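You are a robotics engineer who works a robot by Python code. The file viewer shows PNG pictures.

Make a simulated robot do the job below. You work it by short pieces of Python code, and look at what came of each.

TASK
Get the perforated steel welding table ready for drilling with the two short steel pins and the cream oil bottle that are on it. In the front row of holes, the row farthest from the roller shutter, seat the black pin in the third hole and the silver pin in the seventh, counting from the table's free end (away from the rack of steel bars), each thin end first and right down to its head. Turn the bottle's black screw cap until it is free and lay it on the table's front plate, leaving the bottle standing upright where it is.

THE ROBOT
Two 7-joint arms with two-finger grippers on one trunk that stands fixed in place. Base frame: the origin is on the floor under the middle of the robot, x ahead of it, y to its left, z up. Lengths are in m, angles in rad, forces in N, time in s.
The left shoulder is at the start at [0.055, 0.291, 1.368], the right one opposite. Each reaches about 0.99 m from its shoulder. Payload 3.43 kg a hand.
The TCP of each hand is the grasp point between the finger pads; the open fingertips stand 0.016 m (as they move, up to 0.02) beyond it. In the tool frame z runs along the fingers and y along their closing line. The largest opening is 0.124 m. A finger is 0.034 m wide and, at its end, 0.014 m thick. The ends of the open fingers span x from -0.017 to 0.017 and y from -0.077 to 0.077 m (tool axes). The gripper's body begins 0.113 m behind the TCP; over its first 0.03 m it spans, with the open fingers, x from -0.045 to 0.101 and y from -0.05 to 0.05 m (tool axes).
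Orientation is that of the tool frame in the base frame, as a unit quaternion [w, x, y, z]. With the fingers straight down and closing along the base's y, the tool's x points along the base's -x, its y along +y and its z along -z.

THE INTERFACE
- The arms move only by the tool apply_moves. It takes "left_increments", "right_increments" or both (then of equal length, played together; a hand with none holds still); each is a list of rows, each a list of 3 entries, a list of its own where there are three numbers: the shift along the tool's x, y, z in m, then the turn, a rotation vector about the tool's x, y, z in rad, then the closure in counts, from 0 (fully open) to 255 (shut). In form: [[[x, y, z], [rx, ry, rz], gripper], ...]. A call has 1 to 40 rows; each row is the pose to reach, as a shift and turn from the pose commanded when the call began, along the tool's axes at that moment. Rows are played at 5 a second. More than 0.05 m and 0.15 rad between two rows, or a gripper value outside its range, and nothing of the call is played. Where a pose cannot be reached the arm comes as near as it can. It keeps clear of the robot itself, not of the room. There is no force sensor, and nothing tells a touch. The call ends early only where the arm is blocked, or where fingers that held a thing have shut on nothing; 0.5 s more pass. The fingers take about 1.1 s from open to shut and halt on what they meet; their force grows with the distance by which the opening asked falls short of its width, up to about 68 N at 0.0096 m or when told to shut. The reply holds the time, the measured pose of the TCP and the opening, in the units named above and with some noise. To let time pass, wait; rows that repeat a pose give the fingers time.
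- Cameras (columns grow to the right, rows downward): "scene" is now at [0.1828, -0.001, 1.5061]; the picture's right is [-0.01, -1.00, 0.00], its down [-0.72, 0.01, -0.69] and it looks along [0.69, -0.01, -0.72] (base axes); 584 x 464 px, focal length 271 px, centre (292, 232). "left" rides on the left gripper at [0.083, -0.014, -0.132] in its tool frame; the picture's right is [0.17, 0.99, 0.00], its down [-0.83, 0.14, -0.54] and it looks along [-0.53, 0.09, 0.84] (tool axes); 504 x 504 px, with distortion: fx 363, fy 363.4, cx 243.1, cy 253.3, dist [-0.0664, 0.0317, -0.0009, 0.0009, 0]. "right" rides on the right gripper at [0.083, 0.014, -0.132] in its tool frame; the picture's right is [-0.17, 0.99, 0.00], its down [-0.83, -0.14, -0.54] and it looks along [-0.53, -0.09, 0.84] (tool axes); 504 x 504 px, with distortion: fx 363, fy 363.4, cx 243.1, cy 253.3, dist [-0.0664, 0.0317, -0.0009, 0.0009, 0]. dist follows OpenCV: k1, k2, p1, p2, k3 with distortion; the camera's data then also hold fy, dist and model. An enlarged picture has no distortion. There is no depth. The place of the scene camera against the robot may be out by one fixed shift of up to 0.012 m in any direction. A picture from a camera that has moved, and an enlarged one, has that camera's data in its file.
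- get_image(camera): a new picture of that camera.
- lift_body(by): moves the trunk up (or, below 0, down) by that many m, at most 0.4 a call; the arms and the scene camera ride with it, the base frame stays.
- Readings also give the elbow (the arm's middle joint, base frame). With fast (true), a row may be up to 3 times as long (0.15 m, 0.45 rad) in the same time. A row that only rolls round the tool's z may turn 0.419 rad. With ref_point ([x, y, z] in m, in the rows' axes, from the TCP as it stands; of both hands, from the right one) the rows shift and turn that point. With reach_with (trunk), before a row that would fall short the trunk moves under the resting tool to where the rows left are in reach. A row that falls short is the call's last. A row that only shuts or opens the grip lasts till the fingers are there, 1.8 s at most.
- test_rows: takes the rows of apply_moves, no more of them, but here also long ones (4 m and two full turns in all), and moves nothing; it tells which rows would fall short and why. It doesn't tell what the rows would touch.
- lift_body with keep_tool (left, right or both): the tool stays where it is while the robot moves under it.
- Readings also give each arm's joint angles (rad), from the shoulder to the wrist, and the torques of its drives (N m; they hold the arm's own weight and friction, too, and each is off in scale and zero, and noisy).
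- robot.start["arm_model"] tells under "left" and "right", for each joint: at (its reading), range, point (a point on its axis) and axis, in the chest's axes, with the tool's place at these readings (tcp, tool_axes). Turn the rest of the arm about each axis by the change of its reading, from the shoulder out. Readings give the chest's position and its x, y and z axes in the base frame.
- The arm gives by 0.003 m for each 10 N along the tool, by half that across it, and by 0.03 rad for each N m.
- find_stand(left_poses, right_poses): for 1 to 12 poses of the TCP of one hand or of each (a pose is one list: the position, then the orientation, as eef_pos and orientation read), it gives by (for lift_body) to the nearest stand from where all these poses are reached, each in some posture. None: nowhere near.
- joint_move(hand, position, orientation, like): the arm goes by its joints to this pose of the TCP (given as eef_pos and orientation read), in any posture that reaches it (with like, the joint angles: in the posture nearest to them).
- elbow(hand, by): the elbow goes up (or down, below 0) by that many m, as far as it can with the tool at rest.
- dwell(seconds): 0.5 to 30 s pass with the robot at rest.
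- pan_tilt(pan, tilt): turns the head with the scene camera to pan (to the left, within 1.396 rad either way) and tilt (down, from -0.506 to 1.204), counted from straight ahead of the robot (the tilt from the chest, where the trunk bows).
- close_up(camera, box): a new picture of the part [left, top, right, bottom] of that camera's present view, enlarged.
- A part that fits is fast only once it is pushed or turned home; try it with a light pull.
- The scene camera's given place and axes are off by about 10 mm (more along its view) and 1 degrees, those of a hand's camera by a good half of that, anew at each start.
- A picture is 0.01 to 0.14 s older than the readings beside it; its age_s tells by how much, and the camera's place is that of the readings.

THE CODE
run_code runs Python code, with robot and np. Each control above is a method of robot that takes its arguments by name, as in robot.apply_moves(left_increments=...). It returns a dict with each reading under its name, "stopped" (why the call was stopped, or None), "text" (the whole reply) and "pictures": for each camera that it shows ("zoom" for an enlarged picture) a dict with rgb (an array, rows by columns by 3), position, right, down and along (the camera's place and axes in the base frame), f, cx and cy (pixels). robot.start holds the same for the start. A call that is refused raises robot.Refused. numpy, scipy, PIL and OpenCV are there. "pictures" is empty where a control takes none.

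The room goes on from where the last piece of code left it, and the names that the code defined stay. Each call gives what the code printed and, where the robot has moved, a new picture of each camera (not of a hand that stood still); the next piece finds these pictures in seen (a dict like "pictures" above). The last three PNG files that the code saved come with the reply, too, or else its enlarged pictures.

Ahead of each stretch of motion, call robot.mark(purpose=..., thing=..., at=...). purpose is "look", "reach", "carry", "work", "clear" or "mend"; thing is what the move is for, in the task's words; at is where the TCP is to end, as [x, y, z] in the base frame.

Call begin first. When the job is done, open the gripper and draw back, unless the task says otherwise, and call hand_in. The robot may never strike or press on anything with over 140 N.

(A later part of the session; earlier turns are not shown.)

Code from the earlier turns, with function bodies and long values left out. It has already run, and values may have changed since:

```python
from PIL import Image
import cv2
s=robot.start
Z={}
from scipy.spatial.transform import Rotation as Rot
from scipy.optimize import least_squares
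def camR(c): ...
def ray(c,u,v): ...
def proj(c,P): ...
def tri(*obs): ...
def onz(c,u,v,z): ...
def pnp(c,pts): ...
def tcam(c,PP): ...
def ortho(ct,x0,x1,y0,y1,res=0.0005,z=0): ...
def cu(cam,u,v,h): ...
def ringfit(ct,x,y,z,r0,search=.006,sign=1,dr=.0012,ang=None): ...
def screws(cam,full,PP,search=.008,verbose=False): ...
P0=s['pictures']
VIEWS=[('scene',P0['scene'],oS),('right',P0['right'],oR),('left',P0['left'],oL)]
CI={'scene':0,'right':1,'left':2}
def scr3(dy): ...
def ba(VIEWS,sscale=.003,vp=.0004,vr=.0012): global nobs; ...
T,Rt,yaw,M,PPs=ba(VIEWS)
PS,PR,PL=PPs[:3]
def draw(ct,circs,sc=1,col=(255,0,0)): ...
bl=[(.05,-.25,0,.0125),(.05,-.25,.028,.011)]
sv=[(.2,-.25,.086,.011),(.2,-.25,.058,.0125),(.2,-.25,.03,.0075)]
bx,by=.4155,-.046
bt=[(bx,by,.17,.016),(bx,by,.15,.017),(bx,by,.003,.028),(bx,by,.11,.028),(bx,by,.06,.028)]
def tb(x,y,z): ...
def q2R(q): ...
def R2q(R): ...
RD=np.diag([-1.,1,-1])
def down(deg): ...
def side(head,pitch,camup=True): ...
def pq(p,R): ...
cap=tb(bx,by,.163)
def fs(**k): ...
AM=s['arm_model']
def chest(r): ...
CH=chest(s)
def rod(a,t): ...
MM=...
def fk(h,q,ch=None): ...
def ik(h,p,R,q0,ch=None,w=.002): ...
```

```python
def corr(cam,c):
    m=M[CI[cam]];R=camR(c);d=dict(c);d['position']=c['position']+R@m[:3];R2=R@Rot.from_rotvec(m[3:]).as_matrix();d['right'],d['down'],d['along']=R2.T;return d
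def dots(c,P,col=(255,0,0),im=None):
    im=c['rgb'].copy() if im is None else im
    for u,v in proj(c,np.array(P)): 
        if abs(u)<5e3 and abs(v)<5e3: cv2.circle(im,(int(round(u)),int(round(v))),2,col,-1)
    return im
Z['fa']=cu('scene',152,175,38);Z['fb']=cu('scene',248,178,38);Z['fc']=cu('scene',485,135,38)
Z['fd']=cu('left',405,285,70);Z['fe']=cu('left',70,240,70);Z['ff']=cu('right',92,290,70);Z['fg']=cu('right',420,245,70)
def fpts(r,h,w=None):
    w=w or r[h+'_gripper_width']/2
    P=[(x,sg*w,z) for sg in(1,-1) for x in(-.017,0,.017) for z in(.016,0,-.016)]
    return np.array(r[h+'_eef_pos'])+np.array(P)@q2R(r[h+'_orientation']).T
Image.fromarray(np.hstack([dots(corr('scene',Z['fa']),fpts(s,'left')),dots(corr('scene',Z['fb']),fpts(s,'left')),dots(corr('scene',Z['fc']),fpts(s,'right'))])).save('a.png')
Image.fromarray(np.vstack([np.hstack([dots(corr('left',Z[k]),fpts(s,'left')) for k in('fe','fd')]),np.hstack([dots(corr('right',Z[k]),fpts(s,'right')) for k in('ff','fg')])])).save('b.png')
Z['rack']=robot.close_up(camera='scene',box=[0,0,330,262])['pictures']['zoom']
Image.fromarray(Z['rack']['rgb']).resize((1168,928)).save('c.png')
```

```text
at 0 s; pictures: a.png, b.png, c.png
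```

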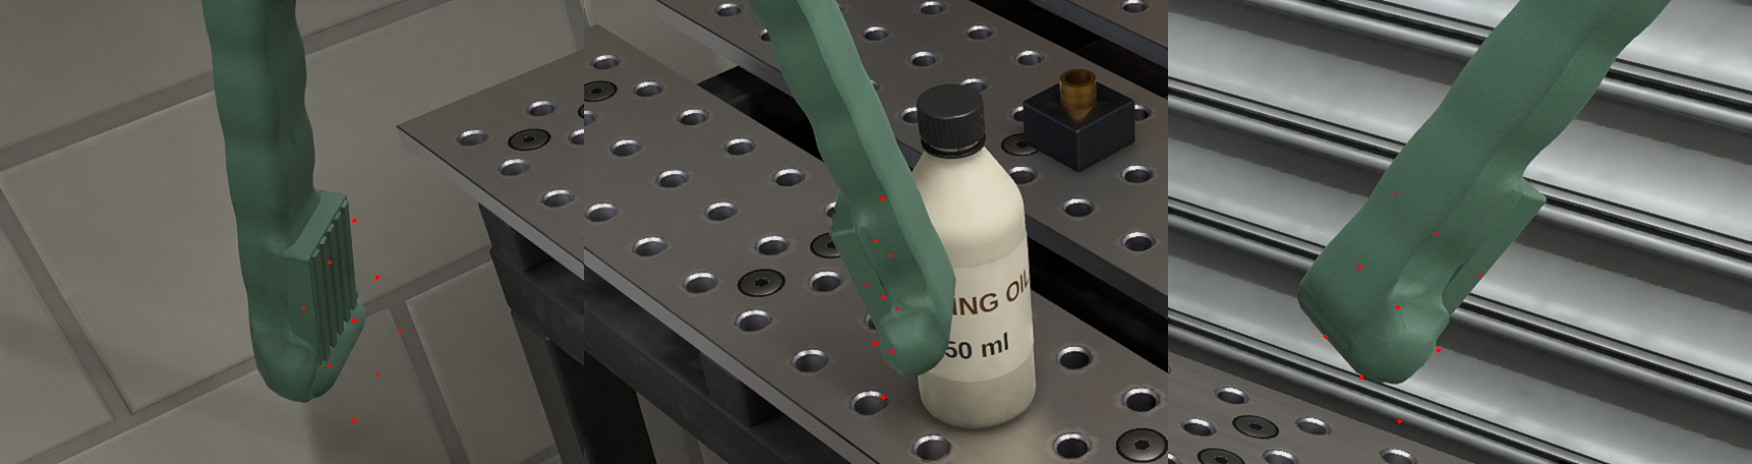

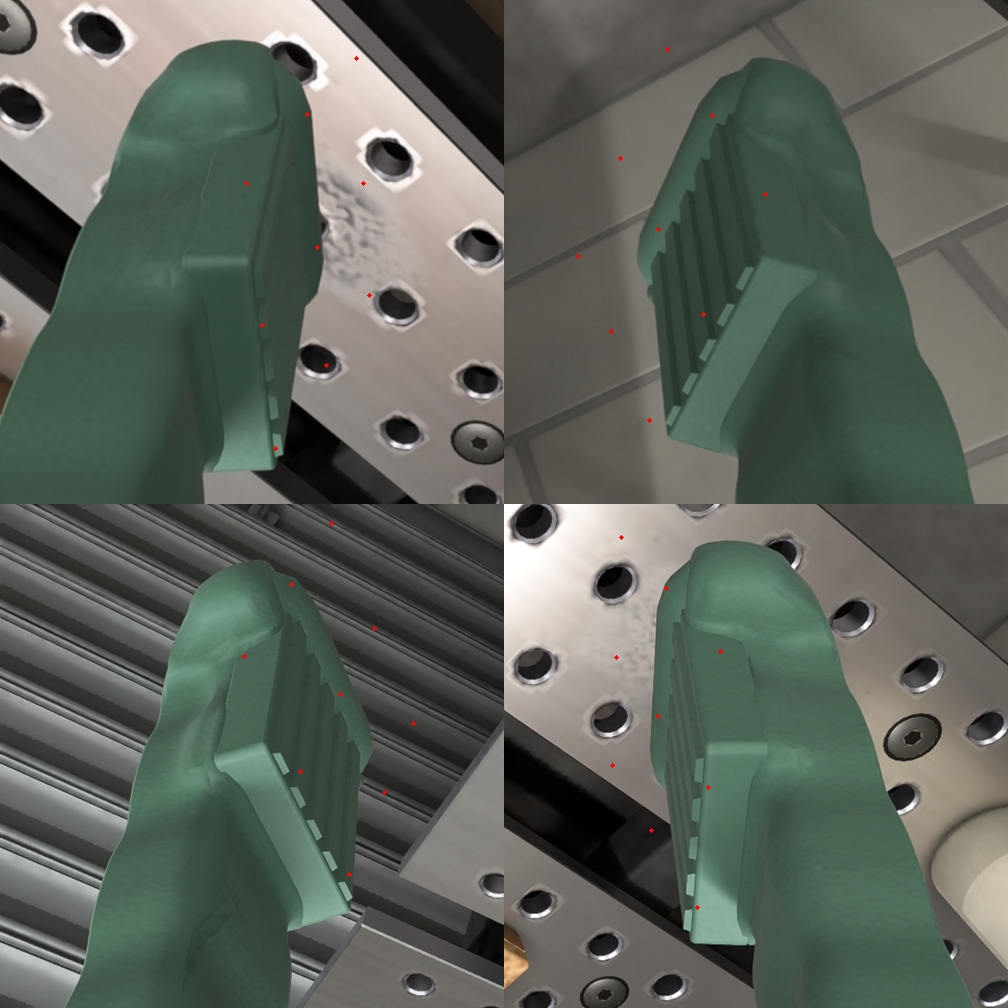

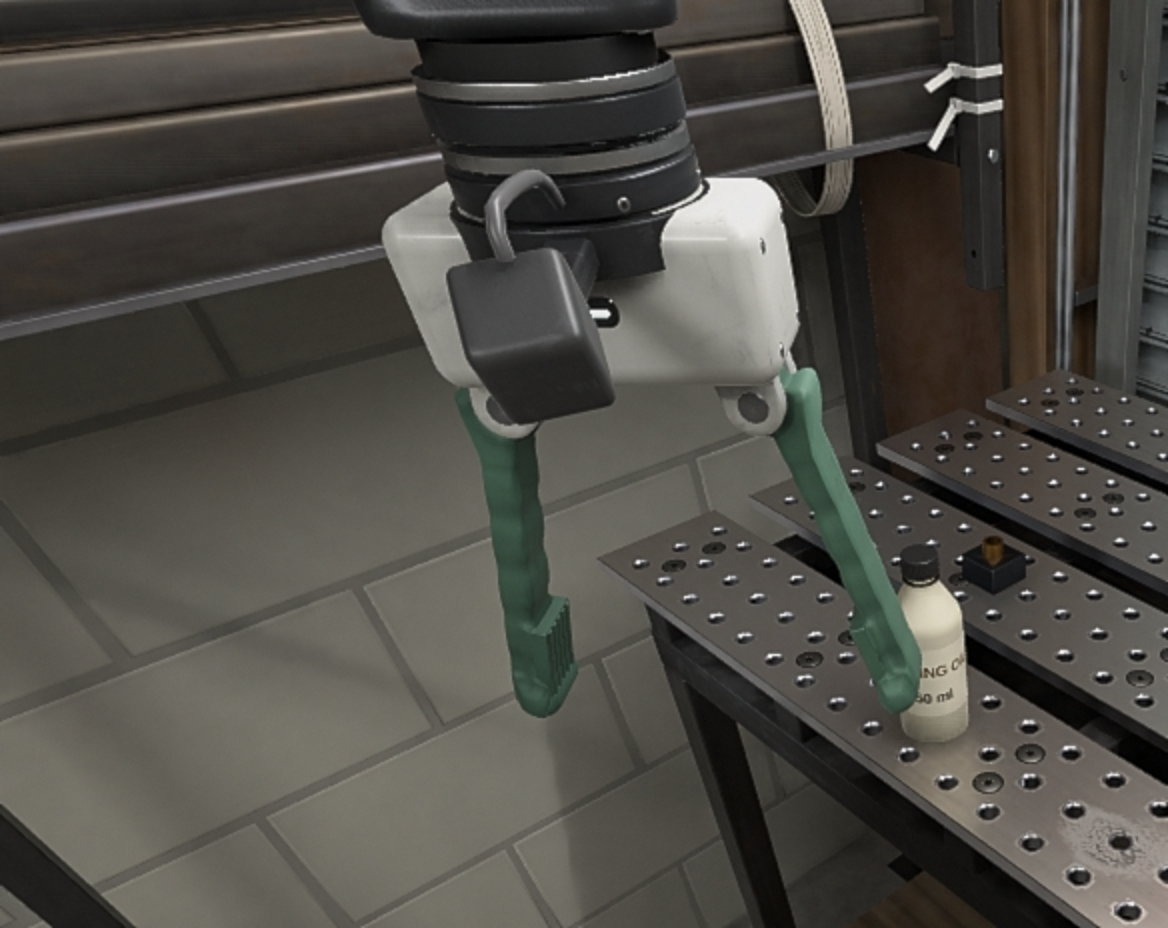

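```python
def tool(r,h,P): return (np.array(P)-r[h+'_eef_pos'])@q2R(r[h+'_orientation'])
for a,b in [((307,259),(259,259)),((345,196),(164,437)),((318,369),(223,118)),((308,401),(255,58))]:
    p,e=tri((corr('scene',Z['fa']),*a),(corr('left',Z['fd']),*b));print(tool(s,'left',p),e)
def onx(r,h,c,u,v,x):
    o,d=ray(c,u,v);o=tool(r,h,o);d=d@q2R(r[h+'_orientation']);return o+d*(x-o[0])/d[0]
for f in (lambda h,c:c,corr):
  print()
  for h,k,pts in [('left','fd',[(259,259,1),(164,437,-1),(228,122,1)]),('left','fe',[(249,260,1),(274,469,-1),(279,127,1)]),('right','ff',[(265,745-504,1),(350,910-504,-1),(283,622-504,1)]),('right','fg',[(706-504,745-504,1),(692-504,942-504,-1),(686-504,620-504,1)])]:
    print(h,k,[onx(s,h,f(h,Z[k]),u,v,sg*.0125) for u,v,sg in pts])
```

```text
[ 0.0176  0.0559 -0.0291] [0.0, 0.0]
[-0.0077  0.0564 -0.0284] [0.0, 0.0]
[0.0158 0.0652 0.002 ] [0.0002, 0.0002]
[0.0224 0.0672 0.0057] [0.0004, 0.0004]

left fd [array([ 0.0125,  0.06  , -0.0269]), array([-0.0125,  0.0587, -0.0285]), array([0.0125, 0.0679, 0.0024])]
left fe [array([ 0.0125, -0.0611, -0.0278]), array([-0.0125, -0.0603, -0.0294]), array([ 0.0125, -0.0688, -0.0004])]
right ff [array([ 0.0125, -0.0535, -0.0266]), array([-0.0125, -0.0535, -0.0261]), array([ 0.0125, -0.0607, -0.0006])]
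right fg [array([ 0.0125,  0.0592, -0.0251]), array([-0.0125,  0.0595, -0.0256]), array([0.0125, 0.0667, 0.0009])]

left fd [array([ 0.0125,  0.0612, -0.0217]), array([-0.0125,  0.06  , -0.0233]), array([0.0125, 0.0691, 0.0073])]
left fe [array([ 0.0125, -0.0594, -0.0225]), array([-0.0125, -0.0586, -0.0241]), array([ 0.0125, -0.0668,  0.0045])]
right ff [array([ 0.0125, -0.0569, -0.0277]), array([-0.0125, -0.0567, -0.0276]), array([ 0.0125, -0.0645, -0.0012])]
right fg [array([ 0.0125,  0.0571, -0.0262]), array([-0.0125,  0.0572, -0.0269]), array([0.0125, 0.0646, 0.0001])]
at 0 s; pictures: none, as the robot has not moved
```

```python
for cam,PP in (('right',PR),('scene',PS),('left',PL)):
    ct=tcam(P0[cam],PP);H,W=ct['rgb'].shape[:2]
    for i,j in [(1,0),(2,0),(3,0),(5,0),(6,0),(7,0),(2,1),(0,5),(2,5),(1,4),(1,6)]:
        u,v=proj(ct,[i*.05,-j*.05,0])[0]
        if not(10<u<W-10 and 10<v<H-10): continue
        r=ringfit(tcam(cu(cam,u,v,30),PP),i*.05,-j*.05-.0007,0,.0095,search=0,sign=0,dr=.0008)
        if r is not None and r[1]>.6: print(cam,i,j,((r[0]-[i*.05,-j*.05,0])*1000).round(2),round(r[1],2))
Image.fromarray(Z['sa']['rgb'][:20,:20]).save('a.png')
def best(h,p,R,ch,n=6):
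    rs=np.random.RandomState(0);rg=MM[h]['rg'];o=[]
    for k in range(n):
        q0=np.array(s[h+'_joint angles']) if k==0 else np.array([1.5,.3,0,1,0,0,0])+rs.uniform(-1,1,7)*[.7,.3,2,.5,.7,1,2.8]
        q,e=ik(h,p,R,q0,ch);q,e=ik(h,p,R,q,ch);o.append((round(e,3),k,q))
        if e<5e-4: break
    return min(o,key=lambda a:a[:2])
for d in (.1,.15,.2):
    ch=(CH[0]-[0,0,d],CH[1])
    for n,p in [('black',tb(.05,-.25,.03)),('silver',tb(.2,-.25,.085)),('silverup',tb(.2,-.25,.12)),('h3',tb(.1,0,.03)),('h7',tb(.3,0,.03))]:
        print(d,n,*best('right',p,side(15,62,False),ch))
```

```text
right 1 0 [-0.18 -0.78  9.66] 0.83
right 2 0 [-0.09 -0.75  9.5 ] 0.68
right 3 0 [-0.29 -0.54  9.47] 0.79
right 5 0 [ 0.25 -0.56  9.18] 0.74
right 6 0 [ 0.25 -0.57  9.22] 0.94
right 7 0 [ 0.18 -0.6   9.22] 0.85
right 2 1 [-0.33 -0.75  9.67] 0.75
right 0 5 [-0.   -0.82  9.67] 0.75
right 2 5 [-0.34 -0.53  9.5 ] 0.62
right 1 4 [ 0.02 -0.59  9.36] 0.61
scene 1 0 [ 0.42 -0.37  9.5 ] 0.69
scene 2 0 [ 0.51 -0.82  9.43] 0.69
scene 3 0 [-0.01 -1.02  9.46] 0.64
scene 5 0 [-0.06 -0.64  9.17] 0.83
scene 6 0 [-0.03 -0.74  9.19] 0.83
scene 7 0 [-0.09 -0.58  9.22] 0.92
scene 2 1 [-0.04 -0.81  9.79] 0.61
scene 0 5 [-0.3  -0.56  9.4 ] 0.64
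scene 2 5 [-0.46 -0.76  9.41] 0.67
left 1 0 [-0.02 -0.51  9.21] 1.0
left 2 0 [-0.03 -0.55  9.18] 0.96
left 6 0 [-0.11 -0.83  9.08] 0.74
left 7 0 [ 0.11 -0.71  9.13] 0.9
left 2 1 [-0.1  -0.82  9.3 ] 0.71
0.1 black 0.0 0 [ 2.3244  0.5953 -2.3023  1.4778 -0.6971  0.0754  2.25  ]
0.1 silver 0.0 0 [ 2.2516  0.1691 -2.3349  0.8826 -0.7257  0.4114  2.2829]
0.1 silverup 0.0 0 [ 2.3022  0.159  -2.3433  0.8694 -0.7545  0.4637  2.2796]
0.1 h3 0.0 0 [ 2.3539  0.3104 -2.1287  1.9335 -0.9174 -0.2359  2.881 ]
0.1 h7 0.0 0 [ 2.2265 -0.1547 -2.2039  1.0872 -0.8323  0.1356  2.6864]
0.15 black 0.0 0 [ 2.4089  0.597  -2.2865  1.4842 -0.7641  0.1363  2.2563]
0.15 silver 0.0 0 [ 2.323   0.1525 -2.3496  0.8595 -0.7654  0.4894  2.2778]
0.15 silverup 0.0 0 [ 2.3692  0.132  -2.3729  0.8263 -0.7858  0.5582  2.2743]
0.15 h3 0.0 0 [ 2.4464  0.3263 -2.0883  1.9462 -0.9606 -0.1379  2.896 ]
0.15 h7 0.0 0 [ 2.3086 -0.1482 -2.1789  1.0958 -0.8724  0.2017  2.6858]
0.2 black 0.0 0 [ 2.4885  0.589  -2.2732  1.4703 -0.8271  0.2074  2.2548]
0.2 silver 0.0 0 [ 2.388   0.1208 -2.3876  0.8078 -0.7915  0.5921  2.2738]
0.2 silverup 0.0 0 [ 2.4291  0.0887 -2.4366  0.7553 -0.7936  0.6836  2.2785]
0.2 h3 0.0 0 [ 2.5352  0.339  -2.0506  1.9388 -0.9982 -0.0328  2.896 ]
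0.2 h7 0.0 0 [ 2.3864 -0.15   -2.1626  1.0798 -0.9091  0.2809  2.675 ]
at 0 s; pictures: a.png
```

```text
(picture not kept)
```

```python
HY=-.00062
robot.mark(purpose='reach',thing='black pin',at=[float(a) for a in tb(.05,-.25,.03)])
r=robot.lift_body(by=-.15);print(r['text'])
CH=chest(r);last=r
```

```text
t: 2.4
left_eef_pos: [0.5027, 0.1244, 1.1091]
left_orientation: [-0.034, 0.0, 0.999, 0.0]
left_gripper_width: 0.1237
left_joint angles: [2.773, 0.325, -1.768, 1.798, -1.461, 0.651, 3.014]
left_joint torques: [20.5, -0.51, 8.81, -5.87, 0.19, -0.07, 0.13]
left_elbow: [0.3964, 0.3866, 1.4307]
right_eef_pos: [0.5127, -0.2901, 1.1164]
right_orientation: [-0.086, 0.0, 0.996, 0.0]
right_gripper_width: 0.1241
right_joint angles: [2.957, 0.543, -2.154, 1.766, -1.457, 0.798, 2.585]
right_joint torques: [18.63, -6.41, 7.77, -3.48, -0.33, 0.13, -0.15]
right_elbow: [0.3406, -0.4695, 1.4529]
trunk travel left (down, up): [-0.367, 0.223]
chest position: [0.0728, -0.0003, 1.2239]
chest axes: [[0.8436, 0.0001, -0.537], [-0.0001, 1.0, 0.0001], [0.537, 0.0, 0.8436]]
head pan, tilt: [-0.01, 0.808]
the right hand was carried 0.019 m aside
at 2 s; pictures: scene, right, left
```

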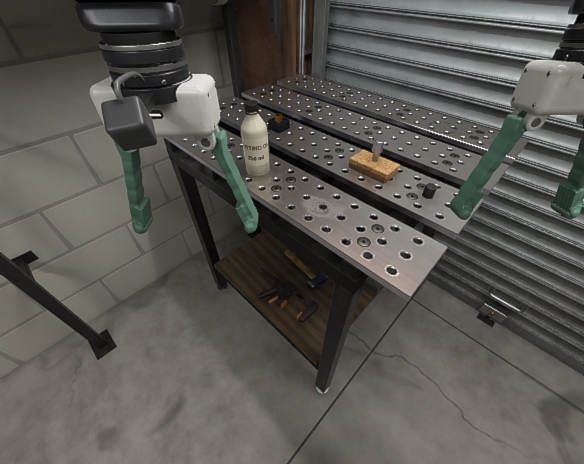

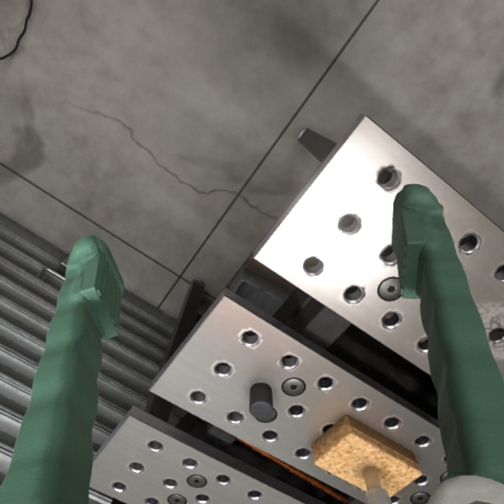

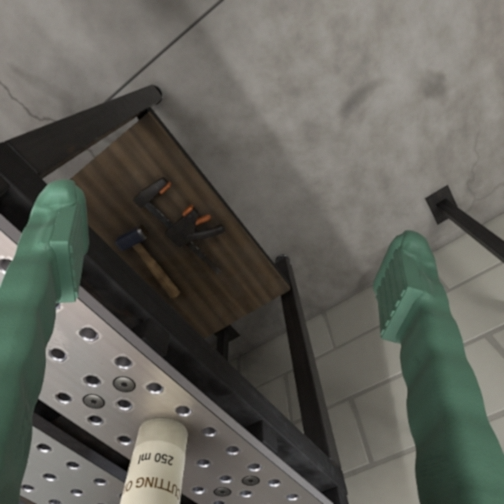

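```python
HOL=[(i*.05,-j*.05+HY) for i in range(14) for j in (0,1,2,4,5,6)]
_s3=scr3
def scr3(dy): return np.r_[_s3(dy),np.c_[np.array(HOL),np.zeros(len(HOL))]]
FE=scr3(.0255)
def predPP(cam,c):
    d=corr(cam,c);R=camR(d);return R.T@Rt,R.T@(T-d['position'])
def refine(PP,ob):
    ob=np.array(ob);P=FE[ob[:,0].astype(int)];R0,t0=PP
    def g(p): Q=Rot.from_rotvec(p[3:]).as_matrix();return Q@R0,Q@t0+p[:3]
    def f(p):
        R,t=g(p);q=P@R.T+t;return np.r_[((q[:,:2]/q[:,2:]-ob[:,1:])*q[:,2:]/1e-4).ravel(),p/.005]
    r=least_squares(f,np.zeros(6),x_scale=.001,loss='soft_l1');e=np.linalg.norm(r.fun[:-6].reshape(-1,2),axis=1)*.1
    return g(r.x),e
def feats(cam,full,PP,ks,search,maxd=2):
    ct=tcam(full,PP);out=[];H,W=full['rgb'].shape[:2]
    for k in ks:
        x,y,_=FE[k];q=(FE[k]-ct['position'])@camR(ct)
        if q[2]<.05 or np.hypot(q[0],q[1])/q[2]>1.2 or np.linalg.norm(q)>maxd: continue
        if ct['position'][2]/np.linalg.norm(q)<.2: continue
        u,v=proj(ct,[x,y,0])[0]
        if not(8<u<W-8 and 8<v<H-8): continue
        px=full['rgb'][int(v),int(u)].astype(int)
        if px[1]>px[0]+15: continue
        zc=cu(cam,u,v,max(30,full['f']*(.026 if k<24 else .018)/q[2]));zt=tcam(zc,PP)
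        r=ringfit(zt,x,y,0,.0132,search) if k<24 else ringfit(zt,x,y,0,.0092,search=0,sign=0,dr=.0006)
        if r is None or r[1]<.8 or abs(r[0][2]-(.01325 if k<24 else .0092))>.00025: continue
        uv=proj(zt,[r[0][0],r[0][1],0])[0];out.append((k,(uv[0]-zc['cx'])/zc['f'],(uv[1]-zc['cy'])/zc['f']))
    return out
def locate(cam,holes=False,search=.006,add=True):
    full=robot.get_image(camera=cam)['pictures'][cam];PP=predPP(cam,full)
    ob=feats(cam,full,PP,range(24),search);PP,e=refine(PP,ob)
    if holes:
        ob+=feats(cam,full,PP,range(24,len(FE)),0,maxd=.36);PP,e=refine(PP,ob)
    ob=[o for o,a in zip(ob,e) if a<.25];PP,e=refine(PP,ob)
    print(cam,[o[0] for o in ob],'err mm',e.mean().round(3),e.max().round(3))
    if add: VIEWS.append((cam,full,ob))
    return PP
PS=locate('scene');PR=locate('right');PL=locate('left')
T,Rt,yaw,M,PPs=ba(VIEWS)
def blank(): Image.fromarray(np.zeros((8,8,3),np.uint8)).save('a.png')
blank()
print(fk('right',r['right_joint angles'])[0],fk('left',r['left_joint angles'])[0])
```

```text
scene [0, 1, 2, 4, 5, 6, 7, 8, 9, 10, 11, 12, 13] err mm 0.033 0.072
right [2, 4] err mm 0.0 0.0
left [8, 9, 16, 17] err mm 0.024 0.026
T [ 0.5293 -0.1771  0.9511] [0.0028 0.0027 0.0028] yaw [45.1658  0.2219] sc -0.0002 0.002 dy 0.02549 rms 0.31 max 1.55
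M [[-4.0812 -5.3735  1.0649  8.0056 -1.223   2.1347]
 [-1.7493 -1.3497  3.6783  1.8841 -9.3252  2.7935]
 [ 0.4303 -3.982  12.5331 -4.9547  1.868   2.9428]]
V [[ 0.   0.   0.   0.1  0.1  0. ]
 [-0.2  0.5  0.4  0.4  0.4  0.3]
 [-0.4 -0.2 -0.4 -0.3 -0.6 -0.1]
 [-0.1 -0.  -0.  -0.  -0.1  0. ]
 [ 0.1 -0.5 -0.3 -0.3 -0.6 -0.2]
 [ 0.4  0.1  0.4  0.1  0.7  0.2]]
[ 0.5123 -0.2889  1.1166] [0.5014 0.1245 1.1097]
at 2 s; pictures: a.png
```

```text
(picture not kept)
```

```python
from scipy.spatial.transform import Slerp
def meas(h,r=None):
    r=r or last;return np.array(r[h+'_eef_pos']),q2R(r[h+'_orientation'])
CMD={h:meas(h) for h in('left','right')};GR={'left':0,'right':0}
def path(h,wps,v=.035,w=.11,rad=.03,n=None,start=None):
    # wps: list of (p,R); rounded corners, eased ends
    P=[start or CMD[h]]+[(np.array(p),R) for p,R in wps]
    L=[max(np.linalg.norm(b[0]-a[0])/v,Rot.from_matrix(a[1].T@b[1]).magnitude()/w,1e-3) for a,b in zip(P,P[1:])]
    S=np.r_[0,np.cumsum(L)];sl=Slerp(S,Rot.from_matrix([p[1] for p in P]));X=np.array([p[0] for p in P])
    n=n or int(np.ceil(S[-1]+1.5));sp=np.minimum(1,np.minimum(np.arange(1,n+1),np.arange(n,0,-1))/2.4);ss=np.minimum(np.cumsum(sp)/sp.sum()*S[-1],S[-1])
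    out=[]
    for t in ss:
        hw=min(rad/v,t,S[-1]-t);ts=np.clip(np.linspace(t-hw,t+hw,9),0,S[-1])
        out.append((np.array([np.interp(ts,S,X[:,i]).mean() for i in range(3)]),sl(ts).mean().as_matrix()))
    return out
def rows(h,poses,g=None):
    p0,R0=CMD[h];n=len(poses)
    if g is None: g=[GR[h]]*n
    elif np.isscalar(g): g=np.linspace(GR[h],g,n+1)[1:]
    return [[[float(a) for a in R0.T@(p-p0)],[float(a) for a in Rot.from_matrix(R0.T@R).as_rotvec()],int(round(k))] for (p,R),k in zip(poses,g)]
def play(left=None,right=None,gl=None,gr=None,test=False):
    global last,CH
    k={};D={}
    for h,ps,g in(('left',left,gl),('right',right,gr)):
        if ps: k[h+'_increments']=rows(h,ps,g);D[h]=ps[-1]
    if test:
        r=robot.test_rows(**k);print(r['text']);return r
    r=robot.apply_moves(**k);last=r;CH=chest(r)
    print('t',r['t'],'stopped',r['stopped'],'chest',CH[0])
    extra=[l for l in r['text'].split('\n') if not l.startswith(('t:','left_','right_','trunk travel','chest ','head pan'))]
    if extra: print(extra)
    for h in D:
        CMD[h]=D[h];GR[h]=k[h+'_increments'][-1][2];p,R=meas(h)
        print(h,p,'err mm',((p-CMD[h][0])*1000).round(1),'rot',Rot.from_matrix(R@CMD[h][1].T).as_rotvec().round(3),'w',r[h+'_gripper_width'],'\n q',r[h+'_joint angles'],'tq',r[h+'_joint torques'],'elbow',r[h+'_elbow'])
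    return r
def hole(i,j,z=0): return tb(i*.05,-j*.05+HY,z)
RB=side(8,66,False)
gB=hole(1,5,.019)-RB[:,2]*.012
pre=gB-RB[:,2]*.045
ps=path('right',[(pre+[-.04,-.0,.04],RB),(pre,RB)]);print(len(ps),gB,pre)
play(right=ps,gr=140,test=True)
```

```text
9 [ 0.7374 -0.319   0.981 ] [ 0.7193 -0.3215  1.0221]
every row is in reach
at 2 s; pictures: scene
```

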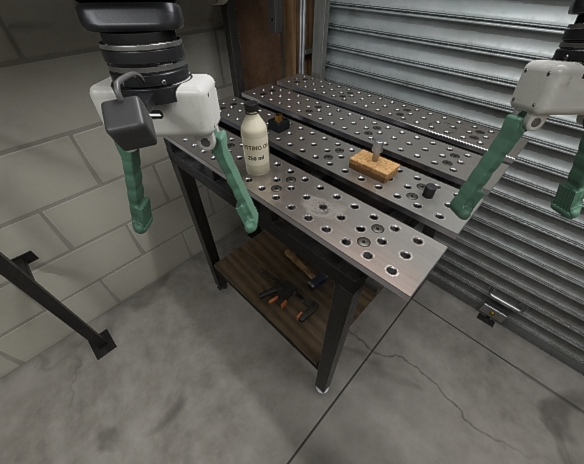

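```python
fl=lambda p:[float(a) for a in p]
robot.mark(purpose='reach',thing='black pin',at=fl(gB))
play(right=ps,gr=150)
PR=locate('right',holes=True);PS=locate('scene')
T,Rt,yaw,M,PPs=ba(VIEWS)
blank()
```

```text
t 4.7 stopped None chest [0.0736 0.0002 1.2226]
["right joints allow a turn about the tool's z of: [0.698, -5.585]"]
right [ 0.7199 -0.3205  1.0208] err mm [ 0.6  1.  -1.3] rot [0.    0.005 0.002] w 0.0517 
 q [2.609, 0.695, -2.011, 1.613, -1.121, 0.065, 2.356] tq [22.79, -4.96, 10.25, -0.89, 0.76, -0.39, -0.09] elbow [0.377, -0.5142, 1.3408]
right [2, 6, 10, 12, 13, 14, 27, 28, 29, 33, 35, 39, 41, 45, 47, 51, 57] err mm 0.057 0.179
scene [0, 1, 2, 8, 9, 10, 11, 12, 13] err mm 0.033 0.071
T [ 0.5283 -0.1777  0.9507] [0.0013 0.0026 0.0014] yaw [44.9732  0.1129] sc -0.0006 0.0015 dy 0.02548 rms 0.52 max 4.09
M [[ -4.4668  -4.8173   1.2598   8.0146   1.142    4.5223]
 [ -2.2241  -2.645    3.5402   2.1809 -10.3698   5.6666]
 [  0.0592  -4.2822  12.9602  -5.0145   0.1805   5.7543]]
V [[-0.   0.   0.1  0.1 -0.   0. ]
 [-0.1  0.4  0.3  0.1 -0.3  0.3]
 [-0.4 -0.2 -0.4 -0.2 -0.7 -0.1]
 [ 0.  -0.1 -0.  -0.  -0.1  0. ]
 [ 0.1 -0.5 -0.3 -0.4 -0.8 -0.1]
 [ 0.4  0.1  0.4  0.1  0.8  0.3]
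 [-0.   0.   0.   0.3  0.9 -0. ]
 [-0.  -0.  -0.   0.   0.1 -0. ]]
at 5 s; pictures: scene, right, a.png
```

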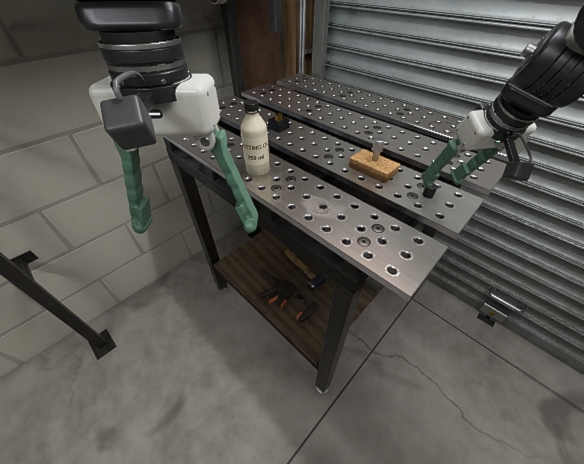

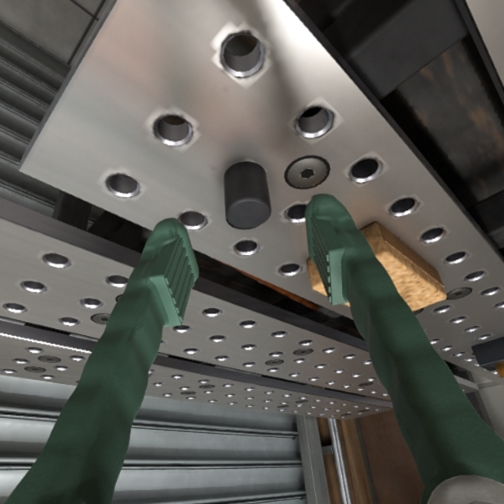

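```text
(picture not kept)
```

```python
Z['ga']=cu('scene',443,178,28);Z['gb']=cu('right',178,272,65);Z['gc']=cu('right',330,250,65)
Image.fromarray(dots(corr('scene',Z['ga']),fpts(last,'right'))).resize((1168,928),Image.BICUBIC).save('a.png')
Image.fromarray(np.hstack([dots(corr('right',Z[k]),fpts(last,'right')) for k in('gb','gc')])).resize((1512,756),Image.BICUBIC).save('b.png')
```

```text
at 5 s; pictures: a.png, b.png
```

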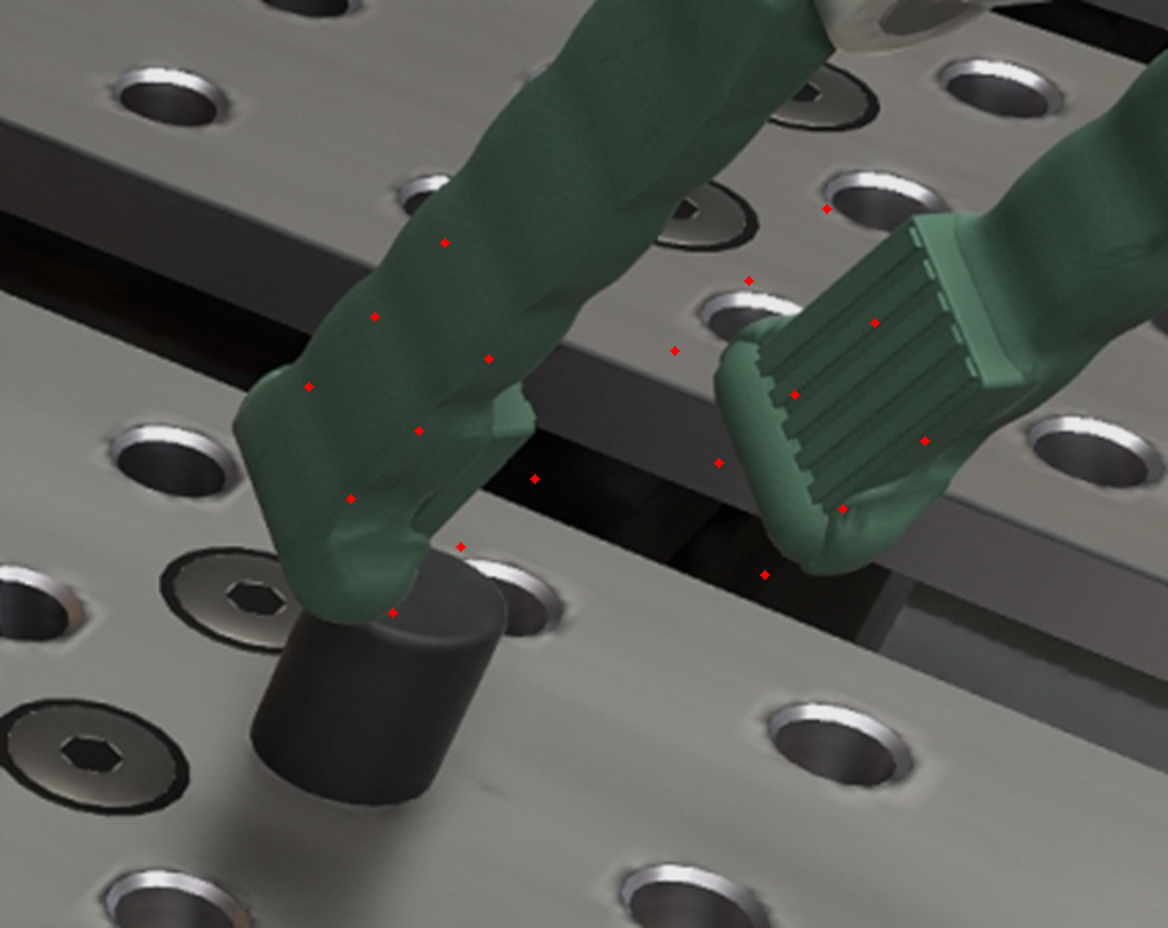

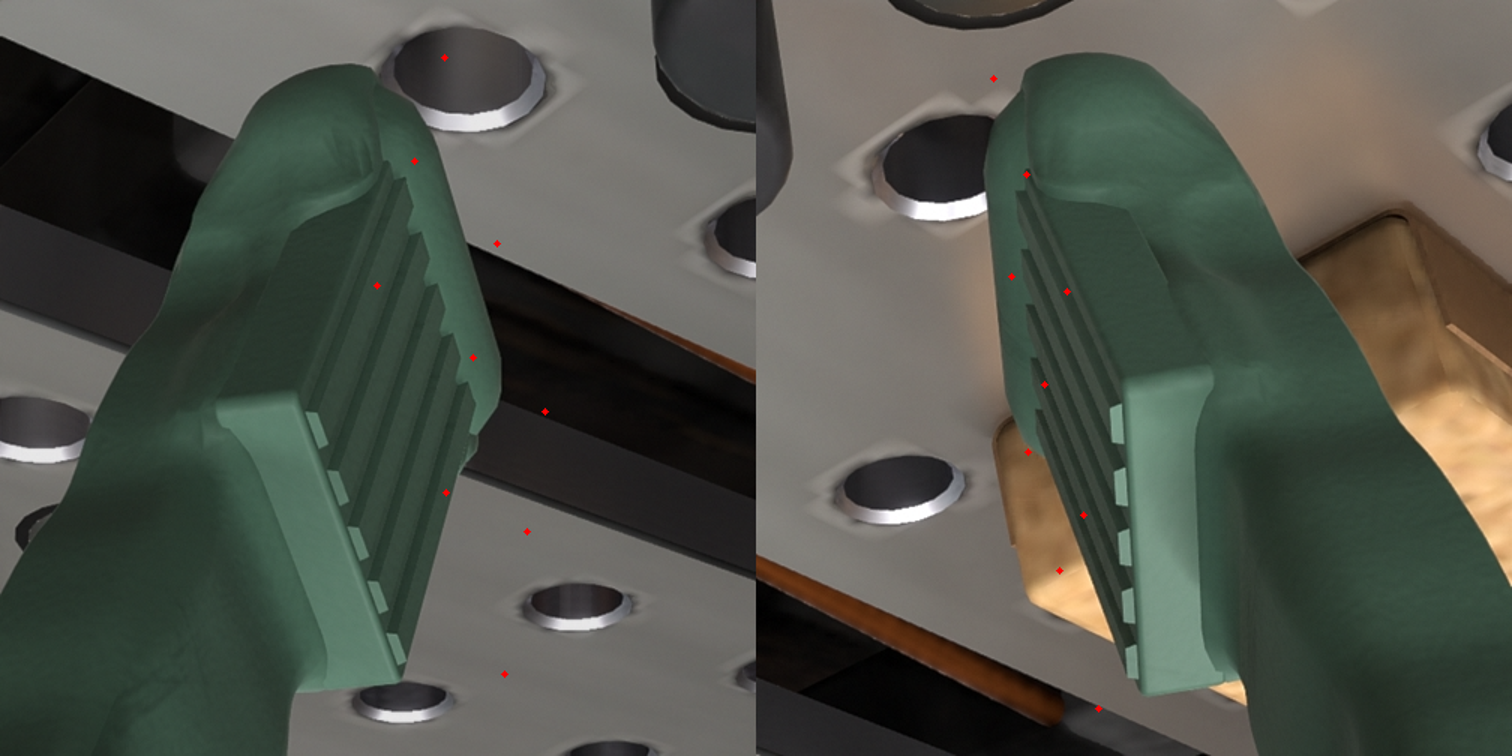

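```python
def t2tool(P,PP,h='right',r=None):
    # table point -> tool frame via this view's camera pose and calibrated mount
    c=corr(h,robot.get_image(camera=h)['pictures'][h]);q=np.atleast_2d(P)@PP[0].T+PP[1]
    return tool(r or last,h,q@camR(c).T+c['position'])
pts=[]
for a,b in [((970,366),(320,428)),((942,302),(362,543)),((914,238),(400,648)),((814,493),(409,193)),((758,366),(472,394)),((983,388),(295,394)),((914,217),(402,682))]:
    p,e=tri((tcam(Z['ga'],PS),a[0]/2-.25,a[1]/2-.25),(tcam(Z['gb'],PR),b[0]/1.5,b[1]/1.5));pts.append(p);print(p,e)
tp=t2tool(pts,PR);print(tp)
for (u,v),k in zip([(1115,423),(1123,547),(1131,660),(1018,205),(1037,422),(1124,380),(1141,693)],range(7)):
    print(onx(last,'right',corr('right',Z['gc']),(u-756)/1.5,v/1.5,tp[k][0]))
print(t2tool([[.05,-.25+HY,0],[.05,-.25+HY,.028]],PR))
```

```text
[ 0.0016 -0.2497  0.0859] [0.0001, 0.0001]
[ 0.0084 -0.2546  0.0898] [0.0001, 0.0001]
[ 0.0153 -0.2599  0.0934] [0.0001, 0.0001]
[ 0.0113 -0.2549  0.06  ] [0.0, 0.0]
[ 0.0259 -0.2662  0.0668] [0.0002, 0.0002]
[-0.001  -0.2488  0.0845] [0.0001, 0.0001]
[ 0.0167 -0.2614  0.0951] [0.0, 0.0]
[[ 0.0107 -0.0304 -0.0219]
 [ 0.0014 -0.0302 -0.0221]
 [-0.008  -0.0303 -0.0219]
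 [ 0.0111 -0.0287  0.0062]
 [-0.0085 -0.029   0.0074]
 [ 0.0136 -0.0312 -0.0217]
 [-0.0105 -0.0307 -0.0226]]
[ 0.0107  0.0274 -0.0216]
[ 0.0014  0.0274 -0.0218]
[-0.008   0.0274 -0.0217]
[0.0111 0.0258 0.0068]
[-0.0085  0.026   0.0078]
[ 0.0136  0.0281 -0.0214]
[-0.0105  0.0279 -0.0222]
[[ 0.0092 -0.0022  0.0726]
 [-0.002  -0.0022  0.047 ]]
at 5 s; pictures: none, as the robot has not moved
```

```python
MR=M[1].copy()
def camtool(h):
    c=corr(h,robot.get_image(camera=h)['pictures'][h]);p,R=meas(h);return R.T@(c['position']-p),R.T@camR(c)
CT={};a,b=camtool('right');CT['right']=(a-[.0014,-.0014,0],b);print(CT)
def toolT(PP,h='right'):
    # tool pose in table frame
    a,b=CT[h];R=PP[0].T@b.T;return -PP[0].T@PP[1]-R@a,R
pT,RT=toolT(PR);print(pT,Rot.from_matrix(Rt@RT@RB.T).as_rotvec())
GP=np.array([.004,0,.008])
d=Rt@(np.array([.05,-.25+HY,.0185])-(pT+RT@GP));print(d)
gB=meas('right')[0]+d;print(gB,CMD['right'][0]+d)
gB=CMD['right'][0]+d
robot.mark(purpose='reach',thing='black pin',at=fl(gB))
play(right=path('right',[(gB,RB)],v=.02),gr=170)
PR=locate('right',holes=True);pT,RT=toolT(PR);print(pT+RT@GP);blank()
```

```text
{'right': (array([ 0.0824,  0.0126, -0.1271]), array([[-0.1746, -0.8306, -0.5288],
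       [ 0.9846, -0.1442, -0.0986],
       [ 0.0057, -0.5379,  0.843 ]]))}
[ 0.0328 -0.2369  0.0696] [0.0008 0.0053 0.0025]
[ 0.0223  0.0025 -0.0422]
[ 0.7422 -0.318   0.9786] [ 0.7416 -0.3191  0.98  ]
t 6.1 stopped None chest [0.0736 0.0003 1.2226]
["right joints allow a turn about the tool's z of: [0.698, -5.411]"]
right [ 0.7425 -0.3178  0.9778] err mm [ 0.9  1.3 -2.2] rot [0.    0.007 0.002] w 0.0404 
 q [2.515, 0.66, -2.016, 1.531, -1.061, 0.03, 2.314] tq [24.67, -3.56, 9.72, -0.84, 0.51, -0.41, -0.08] elbow [0.3949, -0.5068, 1.3162]
right [6, 7, 12, 13, 27, 29, 33, 39, 41, 45, 47, 51, 57] err mm 0.045 0.128
[ 0.0492 -0.2498  0.0189]
at 6 s; pictures: scene, right, a.png
```

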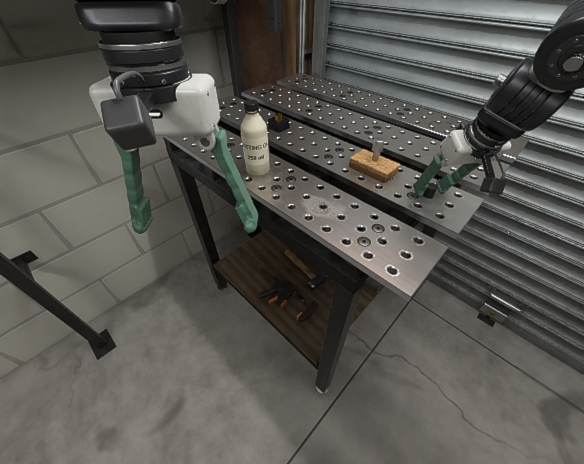

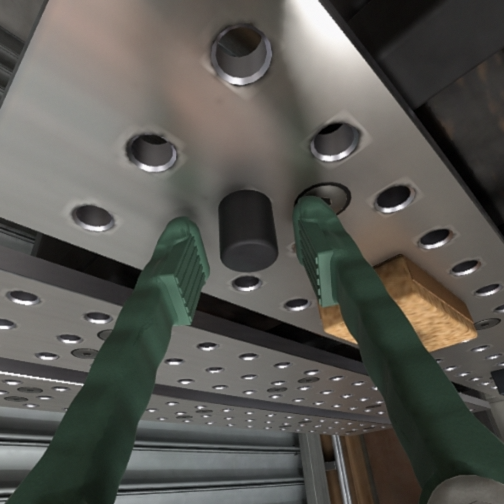

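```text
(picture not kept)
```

```python
def grip(h,g): return play(**{h:[CMD[h]],'gl' if h=='left' else 'gr':[g]})
grip('right',225)
PR=locate('right',holes=True,add=False);pT,RT=toolT(PR);print(pT+RT@GP)
PRg=PR
Z['k1']=cu('right',250,230,70);Z['k2']=cu('scene',433,188,22)
bl=[(.05,-.25+HY,0,.0125),(.05,-.25+HY,.028,.0108)]
Image.fromarray(np.hstack([draw(tcam(Z['k1'],PR),bl),np.pad(draw(tcam(Z['k2'],PS),bl),((0,40),(0,0),(0,0)))])).save('a.png')
```

```text
t 6.9 stopped None chest [0.0737 0.0003 1.2226]
["right joints allow a turn about the tool's z of: [0.698, -5.411]"]
right [ 0.7425 -0.3178  0.9777] err mm [ 0.9  1.3 -2.3] rot [0.    0.007 0.002] w 0.0248 
 q [2.515, 0.66, -2.016, 1.531, -1.061, 0.028, 2.314] tq [24.19, -5.41, 10.43, -1.74, 0.55, -0.34, -0.13] elbow [0.3949, -0.5068, 1.3162]
right [5, 6, 7, 12, 13, 27, 29, 33, 39, 41, 45, 51, 57] err mm 0.043 0.127
[ 0.0493 -0.2498  0.0189]
at 7 s; pictures: scene, right, a.png
```

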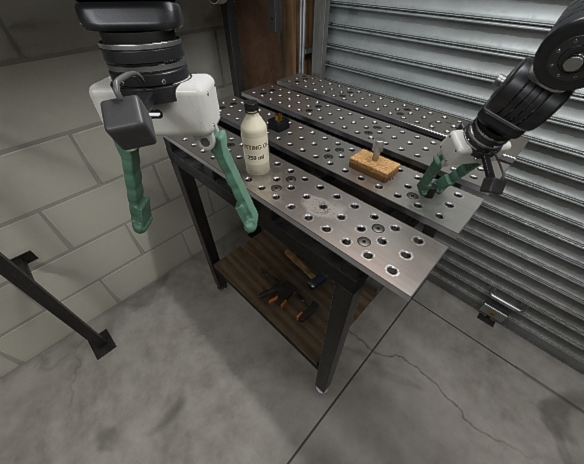

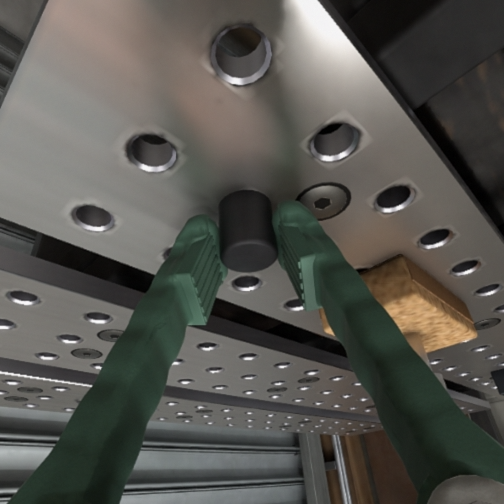

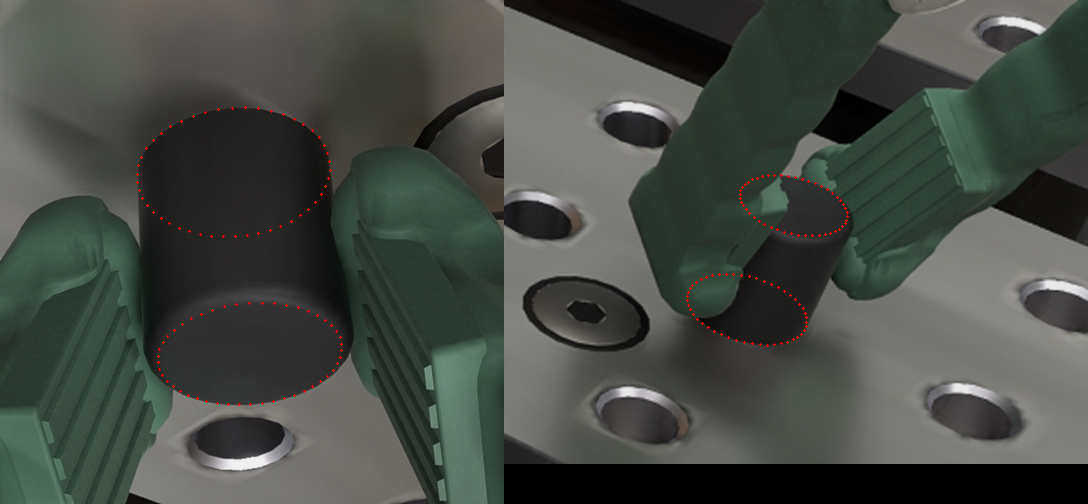

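```python
robot.mark(purpose='carry',thing='black pin',at=fl(gB+hole(2,0)-hole(1,5)))
play(right=[(gB+[0,0,z],RB) for z in(.003,.009,.018,.03,.043,.05)])
PR=locate('right',holes=True)
Z['k3']=cu('right',250,200,100);Z['k4']=cu('scene',440,180,30)
def pin(x,y,z): return [(x,y,z,.0125),(x,y,z+.028,.0108),(x,y,z-.026,.0078),(x,y,z-.028,.0062)]
def pinT(PRg,PR,p): return PR[0].T@(PRg[0]@np.array(p)+PRg[1]-PR[1])
pb=[.05,-.25+HY,0];pn=pinT(PRg,PR,pb);print(pn)
def sbs(*ims): return Image.fromarray(np.hstack([np.pad(i,((0,504-i.shape[0]),(0,0),(0,0))) for i in ims]))
sbs(draw(tcam(Z['k3'],PRg),pin(*pb)),draw(tcam(Z['k4'],PS),pin(*pn))).save('a.png')
```

```text
t 8.6 stopped None chest [0.0737 0.0002 1.2228]
["right joints allow a turn about the tool's z of: [0.698, -5.411]"]
right [ 0.7428 -0.3166  1.0284] err mm [ 1.2  2.5 -1.6] rot [0.    0.007 0.002] w 0.0248 
 q [2.592, 0.646, -1.998, 1.506, -1.129, 0.098, 2.307] tq [25.07, -4.97, 10.65, -1.71, 0.57, -0.53, -0.14] elbow [0.3869, -0.4989, 1.3434]
right [2, 4, 5, 6, 7, 10, 12, 13, 14, 15, 28, 29, 33, 35, 39, 40, 45, 51, 57] err mm 0.051 0.128
[ 0.0509 -0.2508  0.0492]
at 9 s; pictures: scene, right, a.png
```

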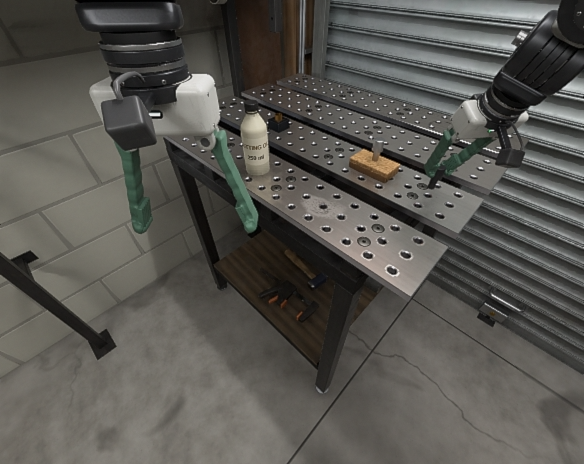

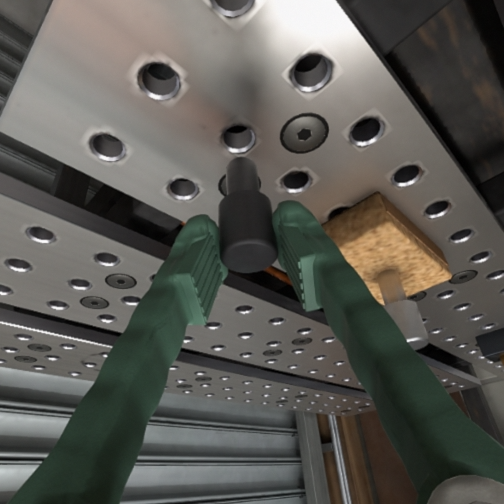

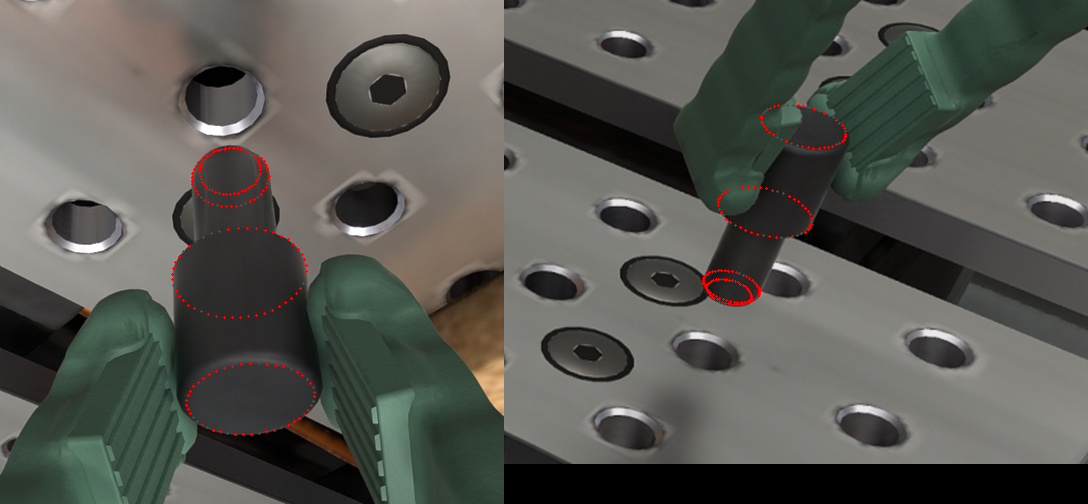

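```python
dB=hole(2,0)-hole(1,5)
ps=path('right',[(gB+dB+[0,0,.058],RB),(gB+dB+[0,0,.036],RB)],rad=.02)
play(right=ps)
PR=locate('right',holes=True)
tipB=[.05,-.25+HY,-.0285]
print(pinT(PRg,PR,tipB),pinT(PRg,PR,pb))
Z['k3']=cu('right',250,200,100);Z['k4']=cu('scene',*proj(tcam(seen['scene'],PS),[.1,0,.03])[0],35)
pn=pinT(PRg,PR,pb)
sbs(draw(tcam(Z['k3'],PRg),pin(*pb)),draw(tcam(Z['k4'],PS),pin(*pn))).save('a.png')
```

```text
t 11.0 stopped None chest [0.0734 0.0005 1.2228]
["right joints allow a turn about the tool's z of: [0.0, -6.109]"]
right [ 0.6014 -0.1047  1.0164] err mm [1.1 2.2 0.4] rot [-0.001  0.005  0.006] w 0.0248 
 q [2.487, 0.361, -1.688, 1.936, -1.405, -0.103, 3.007] tq [23.72, -1.06, 10.43, -1.79, 0.08, -0.54, -0.13] elbow [0.4432, -0.3965, 1.3353]
right [0, 1, 2, 3, 8, 10, 11, 16, 31, 32, 37, 38, 39, 48, 50, 54, 56, 60] err mm 0.05 0.091
[ 0.1019 -0.0007  0.0088] [ 0.1019 -0.0007  0.0373]
at 11 s; pictures: scene, right, a.png
```

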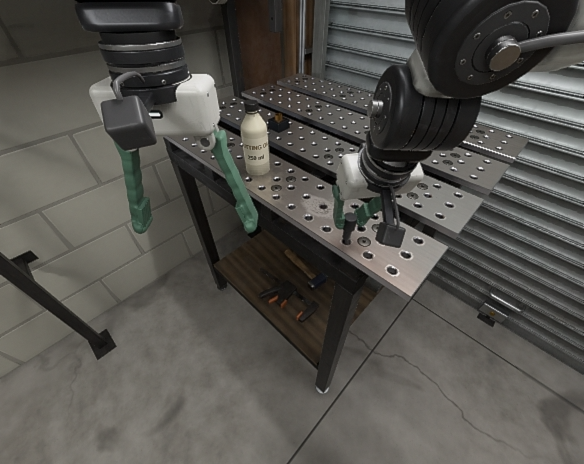

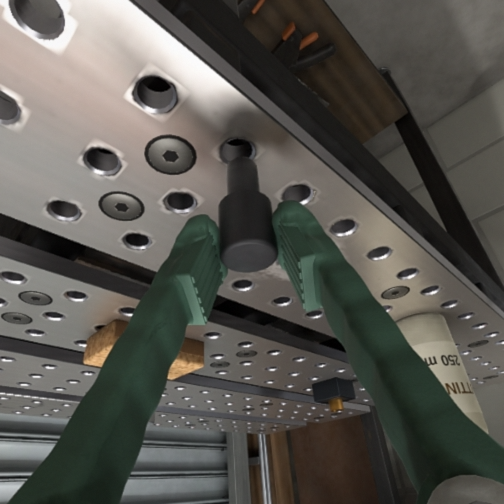

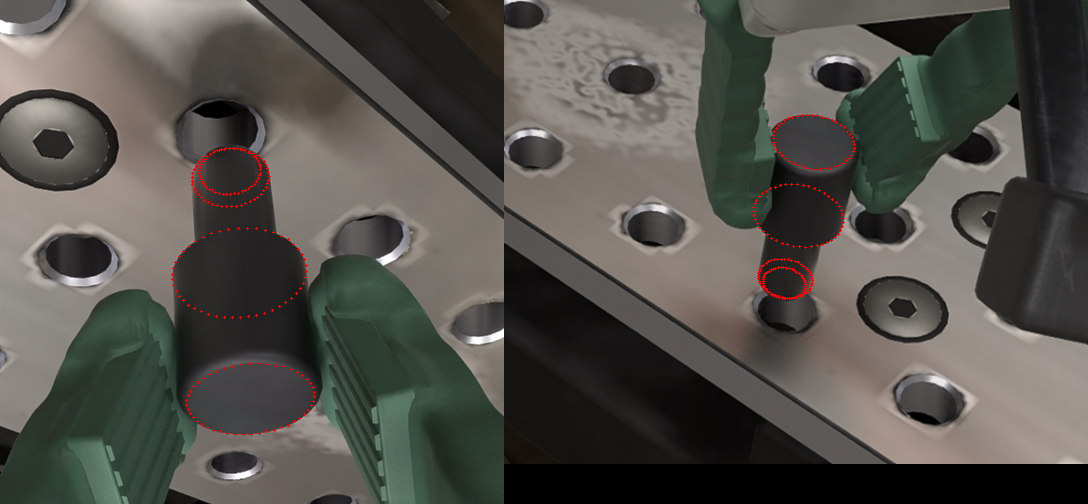

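```python
def about(pose,c,deg):
    Q=Rot.from_euler('z',deg,degrees=True).as_matrix();return c+Q@(pose[0]-c),Q@pose[1]
e=Rt@(np.array([.1,HY,0])-pinT(PRg,PR,tipB)*[1,1,0]);print(e)
pT,RT=toolT(PR);axis=CMD['right'][0]+Rt@(pinT(PRg,PR,pb)-pT)
p1,R1=about(CMD['right'],axis,3);p1=p1+e
robot.mark(purpose='work',thing='black pin',at=fl(p1-[0,0,.037]))
play(right=[(p1-[0,0,z],R1) for z in(.002,.005,.008,.012,.016,.02)])
PR=locate('right',holes=True,add=False)
print(pinT(PRg,PR,tipB),pinT(PRg,PR,pb))
Z['k3']=cu('right',250,200,100);Z['k4']=cu('scene',*proj(tcam(seen['scene'],PS),[.1,0,.03])[0],35)
pn=pinT(PRg,PR,pb)
sbs(draw(tcam(Z['k3'],PRg),pin(*pb)),draw(tcam(Z['k4'],PS),pin(*pn))).save('a.png')
```

```text
[-0.0014 -0.0013  0.    ]
t 12.5 stopped None chest [0.0741 0.0002 1.2238]
["right joints allow a turn about the tool's z of: [0.0, -6.109]"]
right [ 0.5999 -0.1073  0.9957] err mm [ 1.   0.9 -0.3] rot [ 0.003  0.006 -0.005] w 0.0248 
 q [2.539, 0.365, -1.827, 1.97, -1.257, -0.108, 2.985] tq [22.79, 0.46, 8.69, -1.77, -0.81, -0.22, -0.22] elbow [0.4374, -0.3974, 1.3501]
right [0, 1, 2, 10, 11, 24, 31, 32, 38, 39, 50, 54, 56, 60] err mm 0.052 0.088
[ 0.0998 -0.0006 -0.012 ] [ 0.0998 -0.0006  0.0165]
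at 12 s; pictures: scene, right, a.png
```

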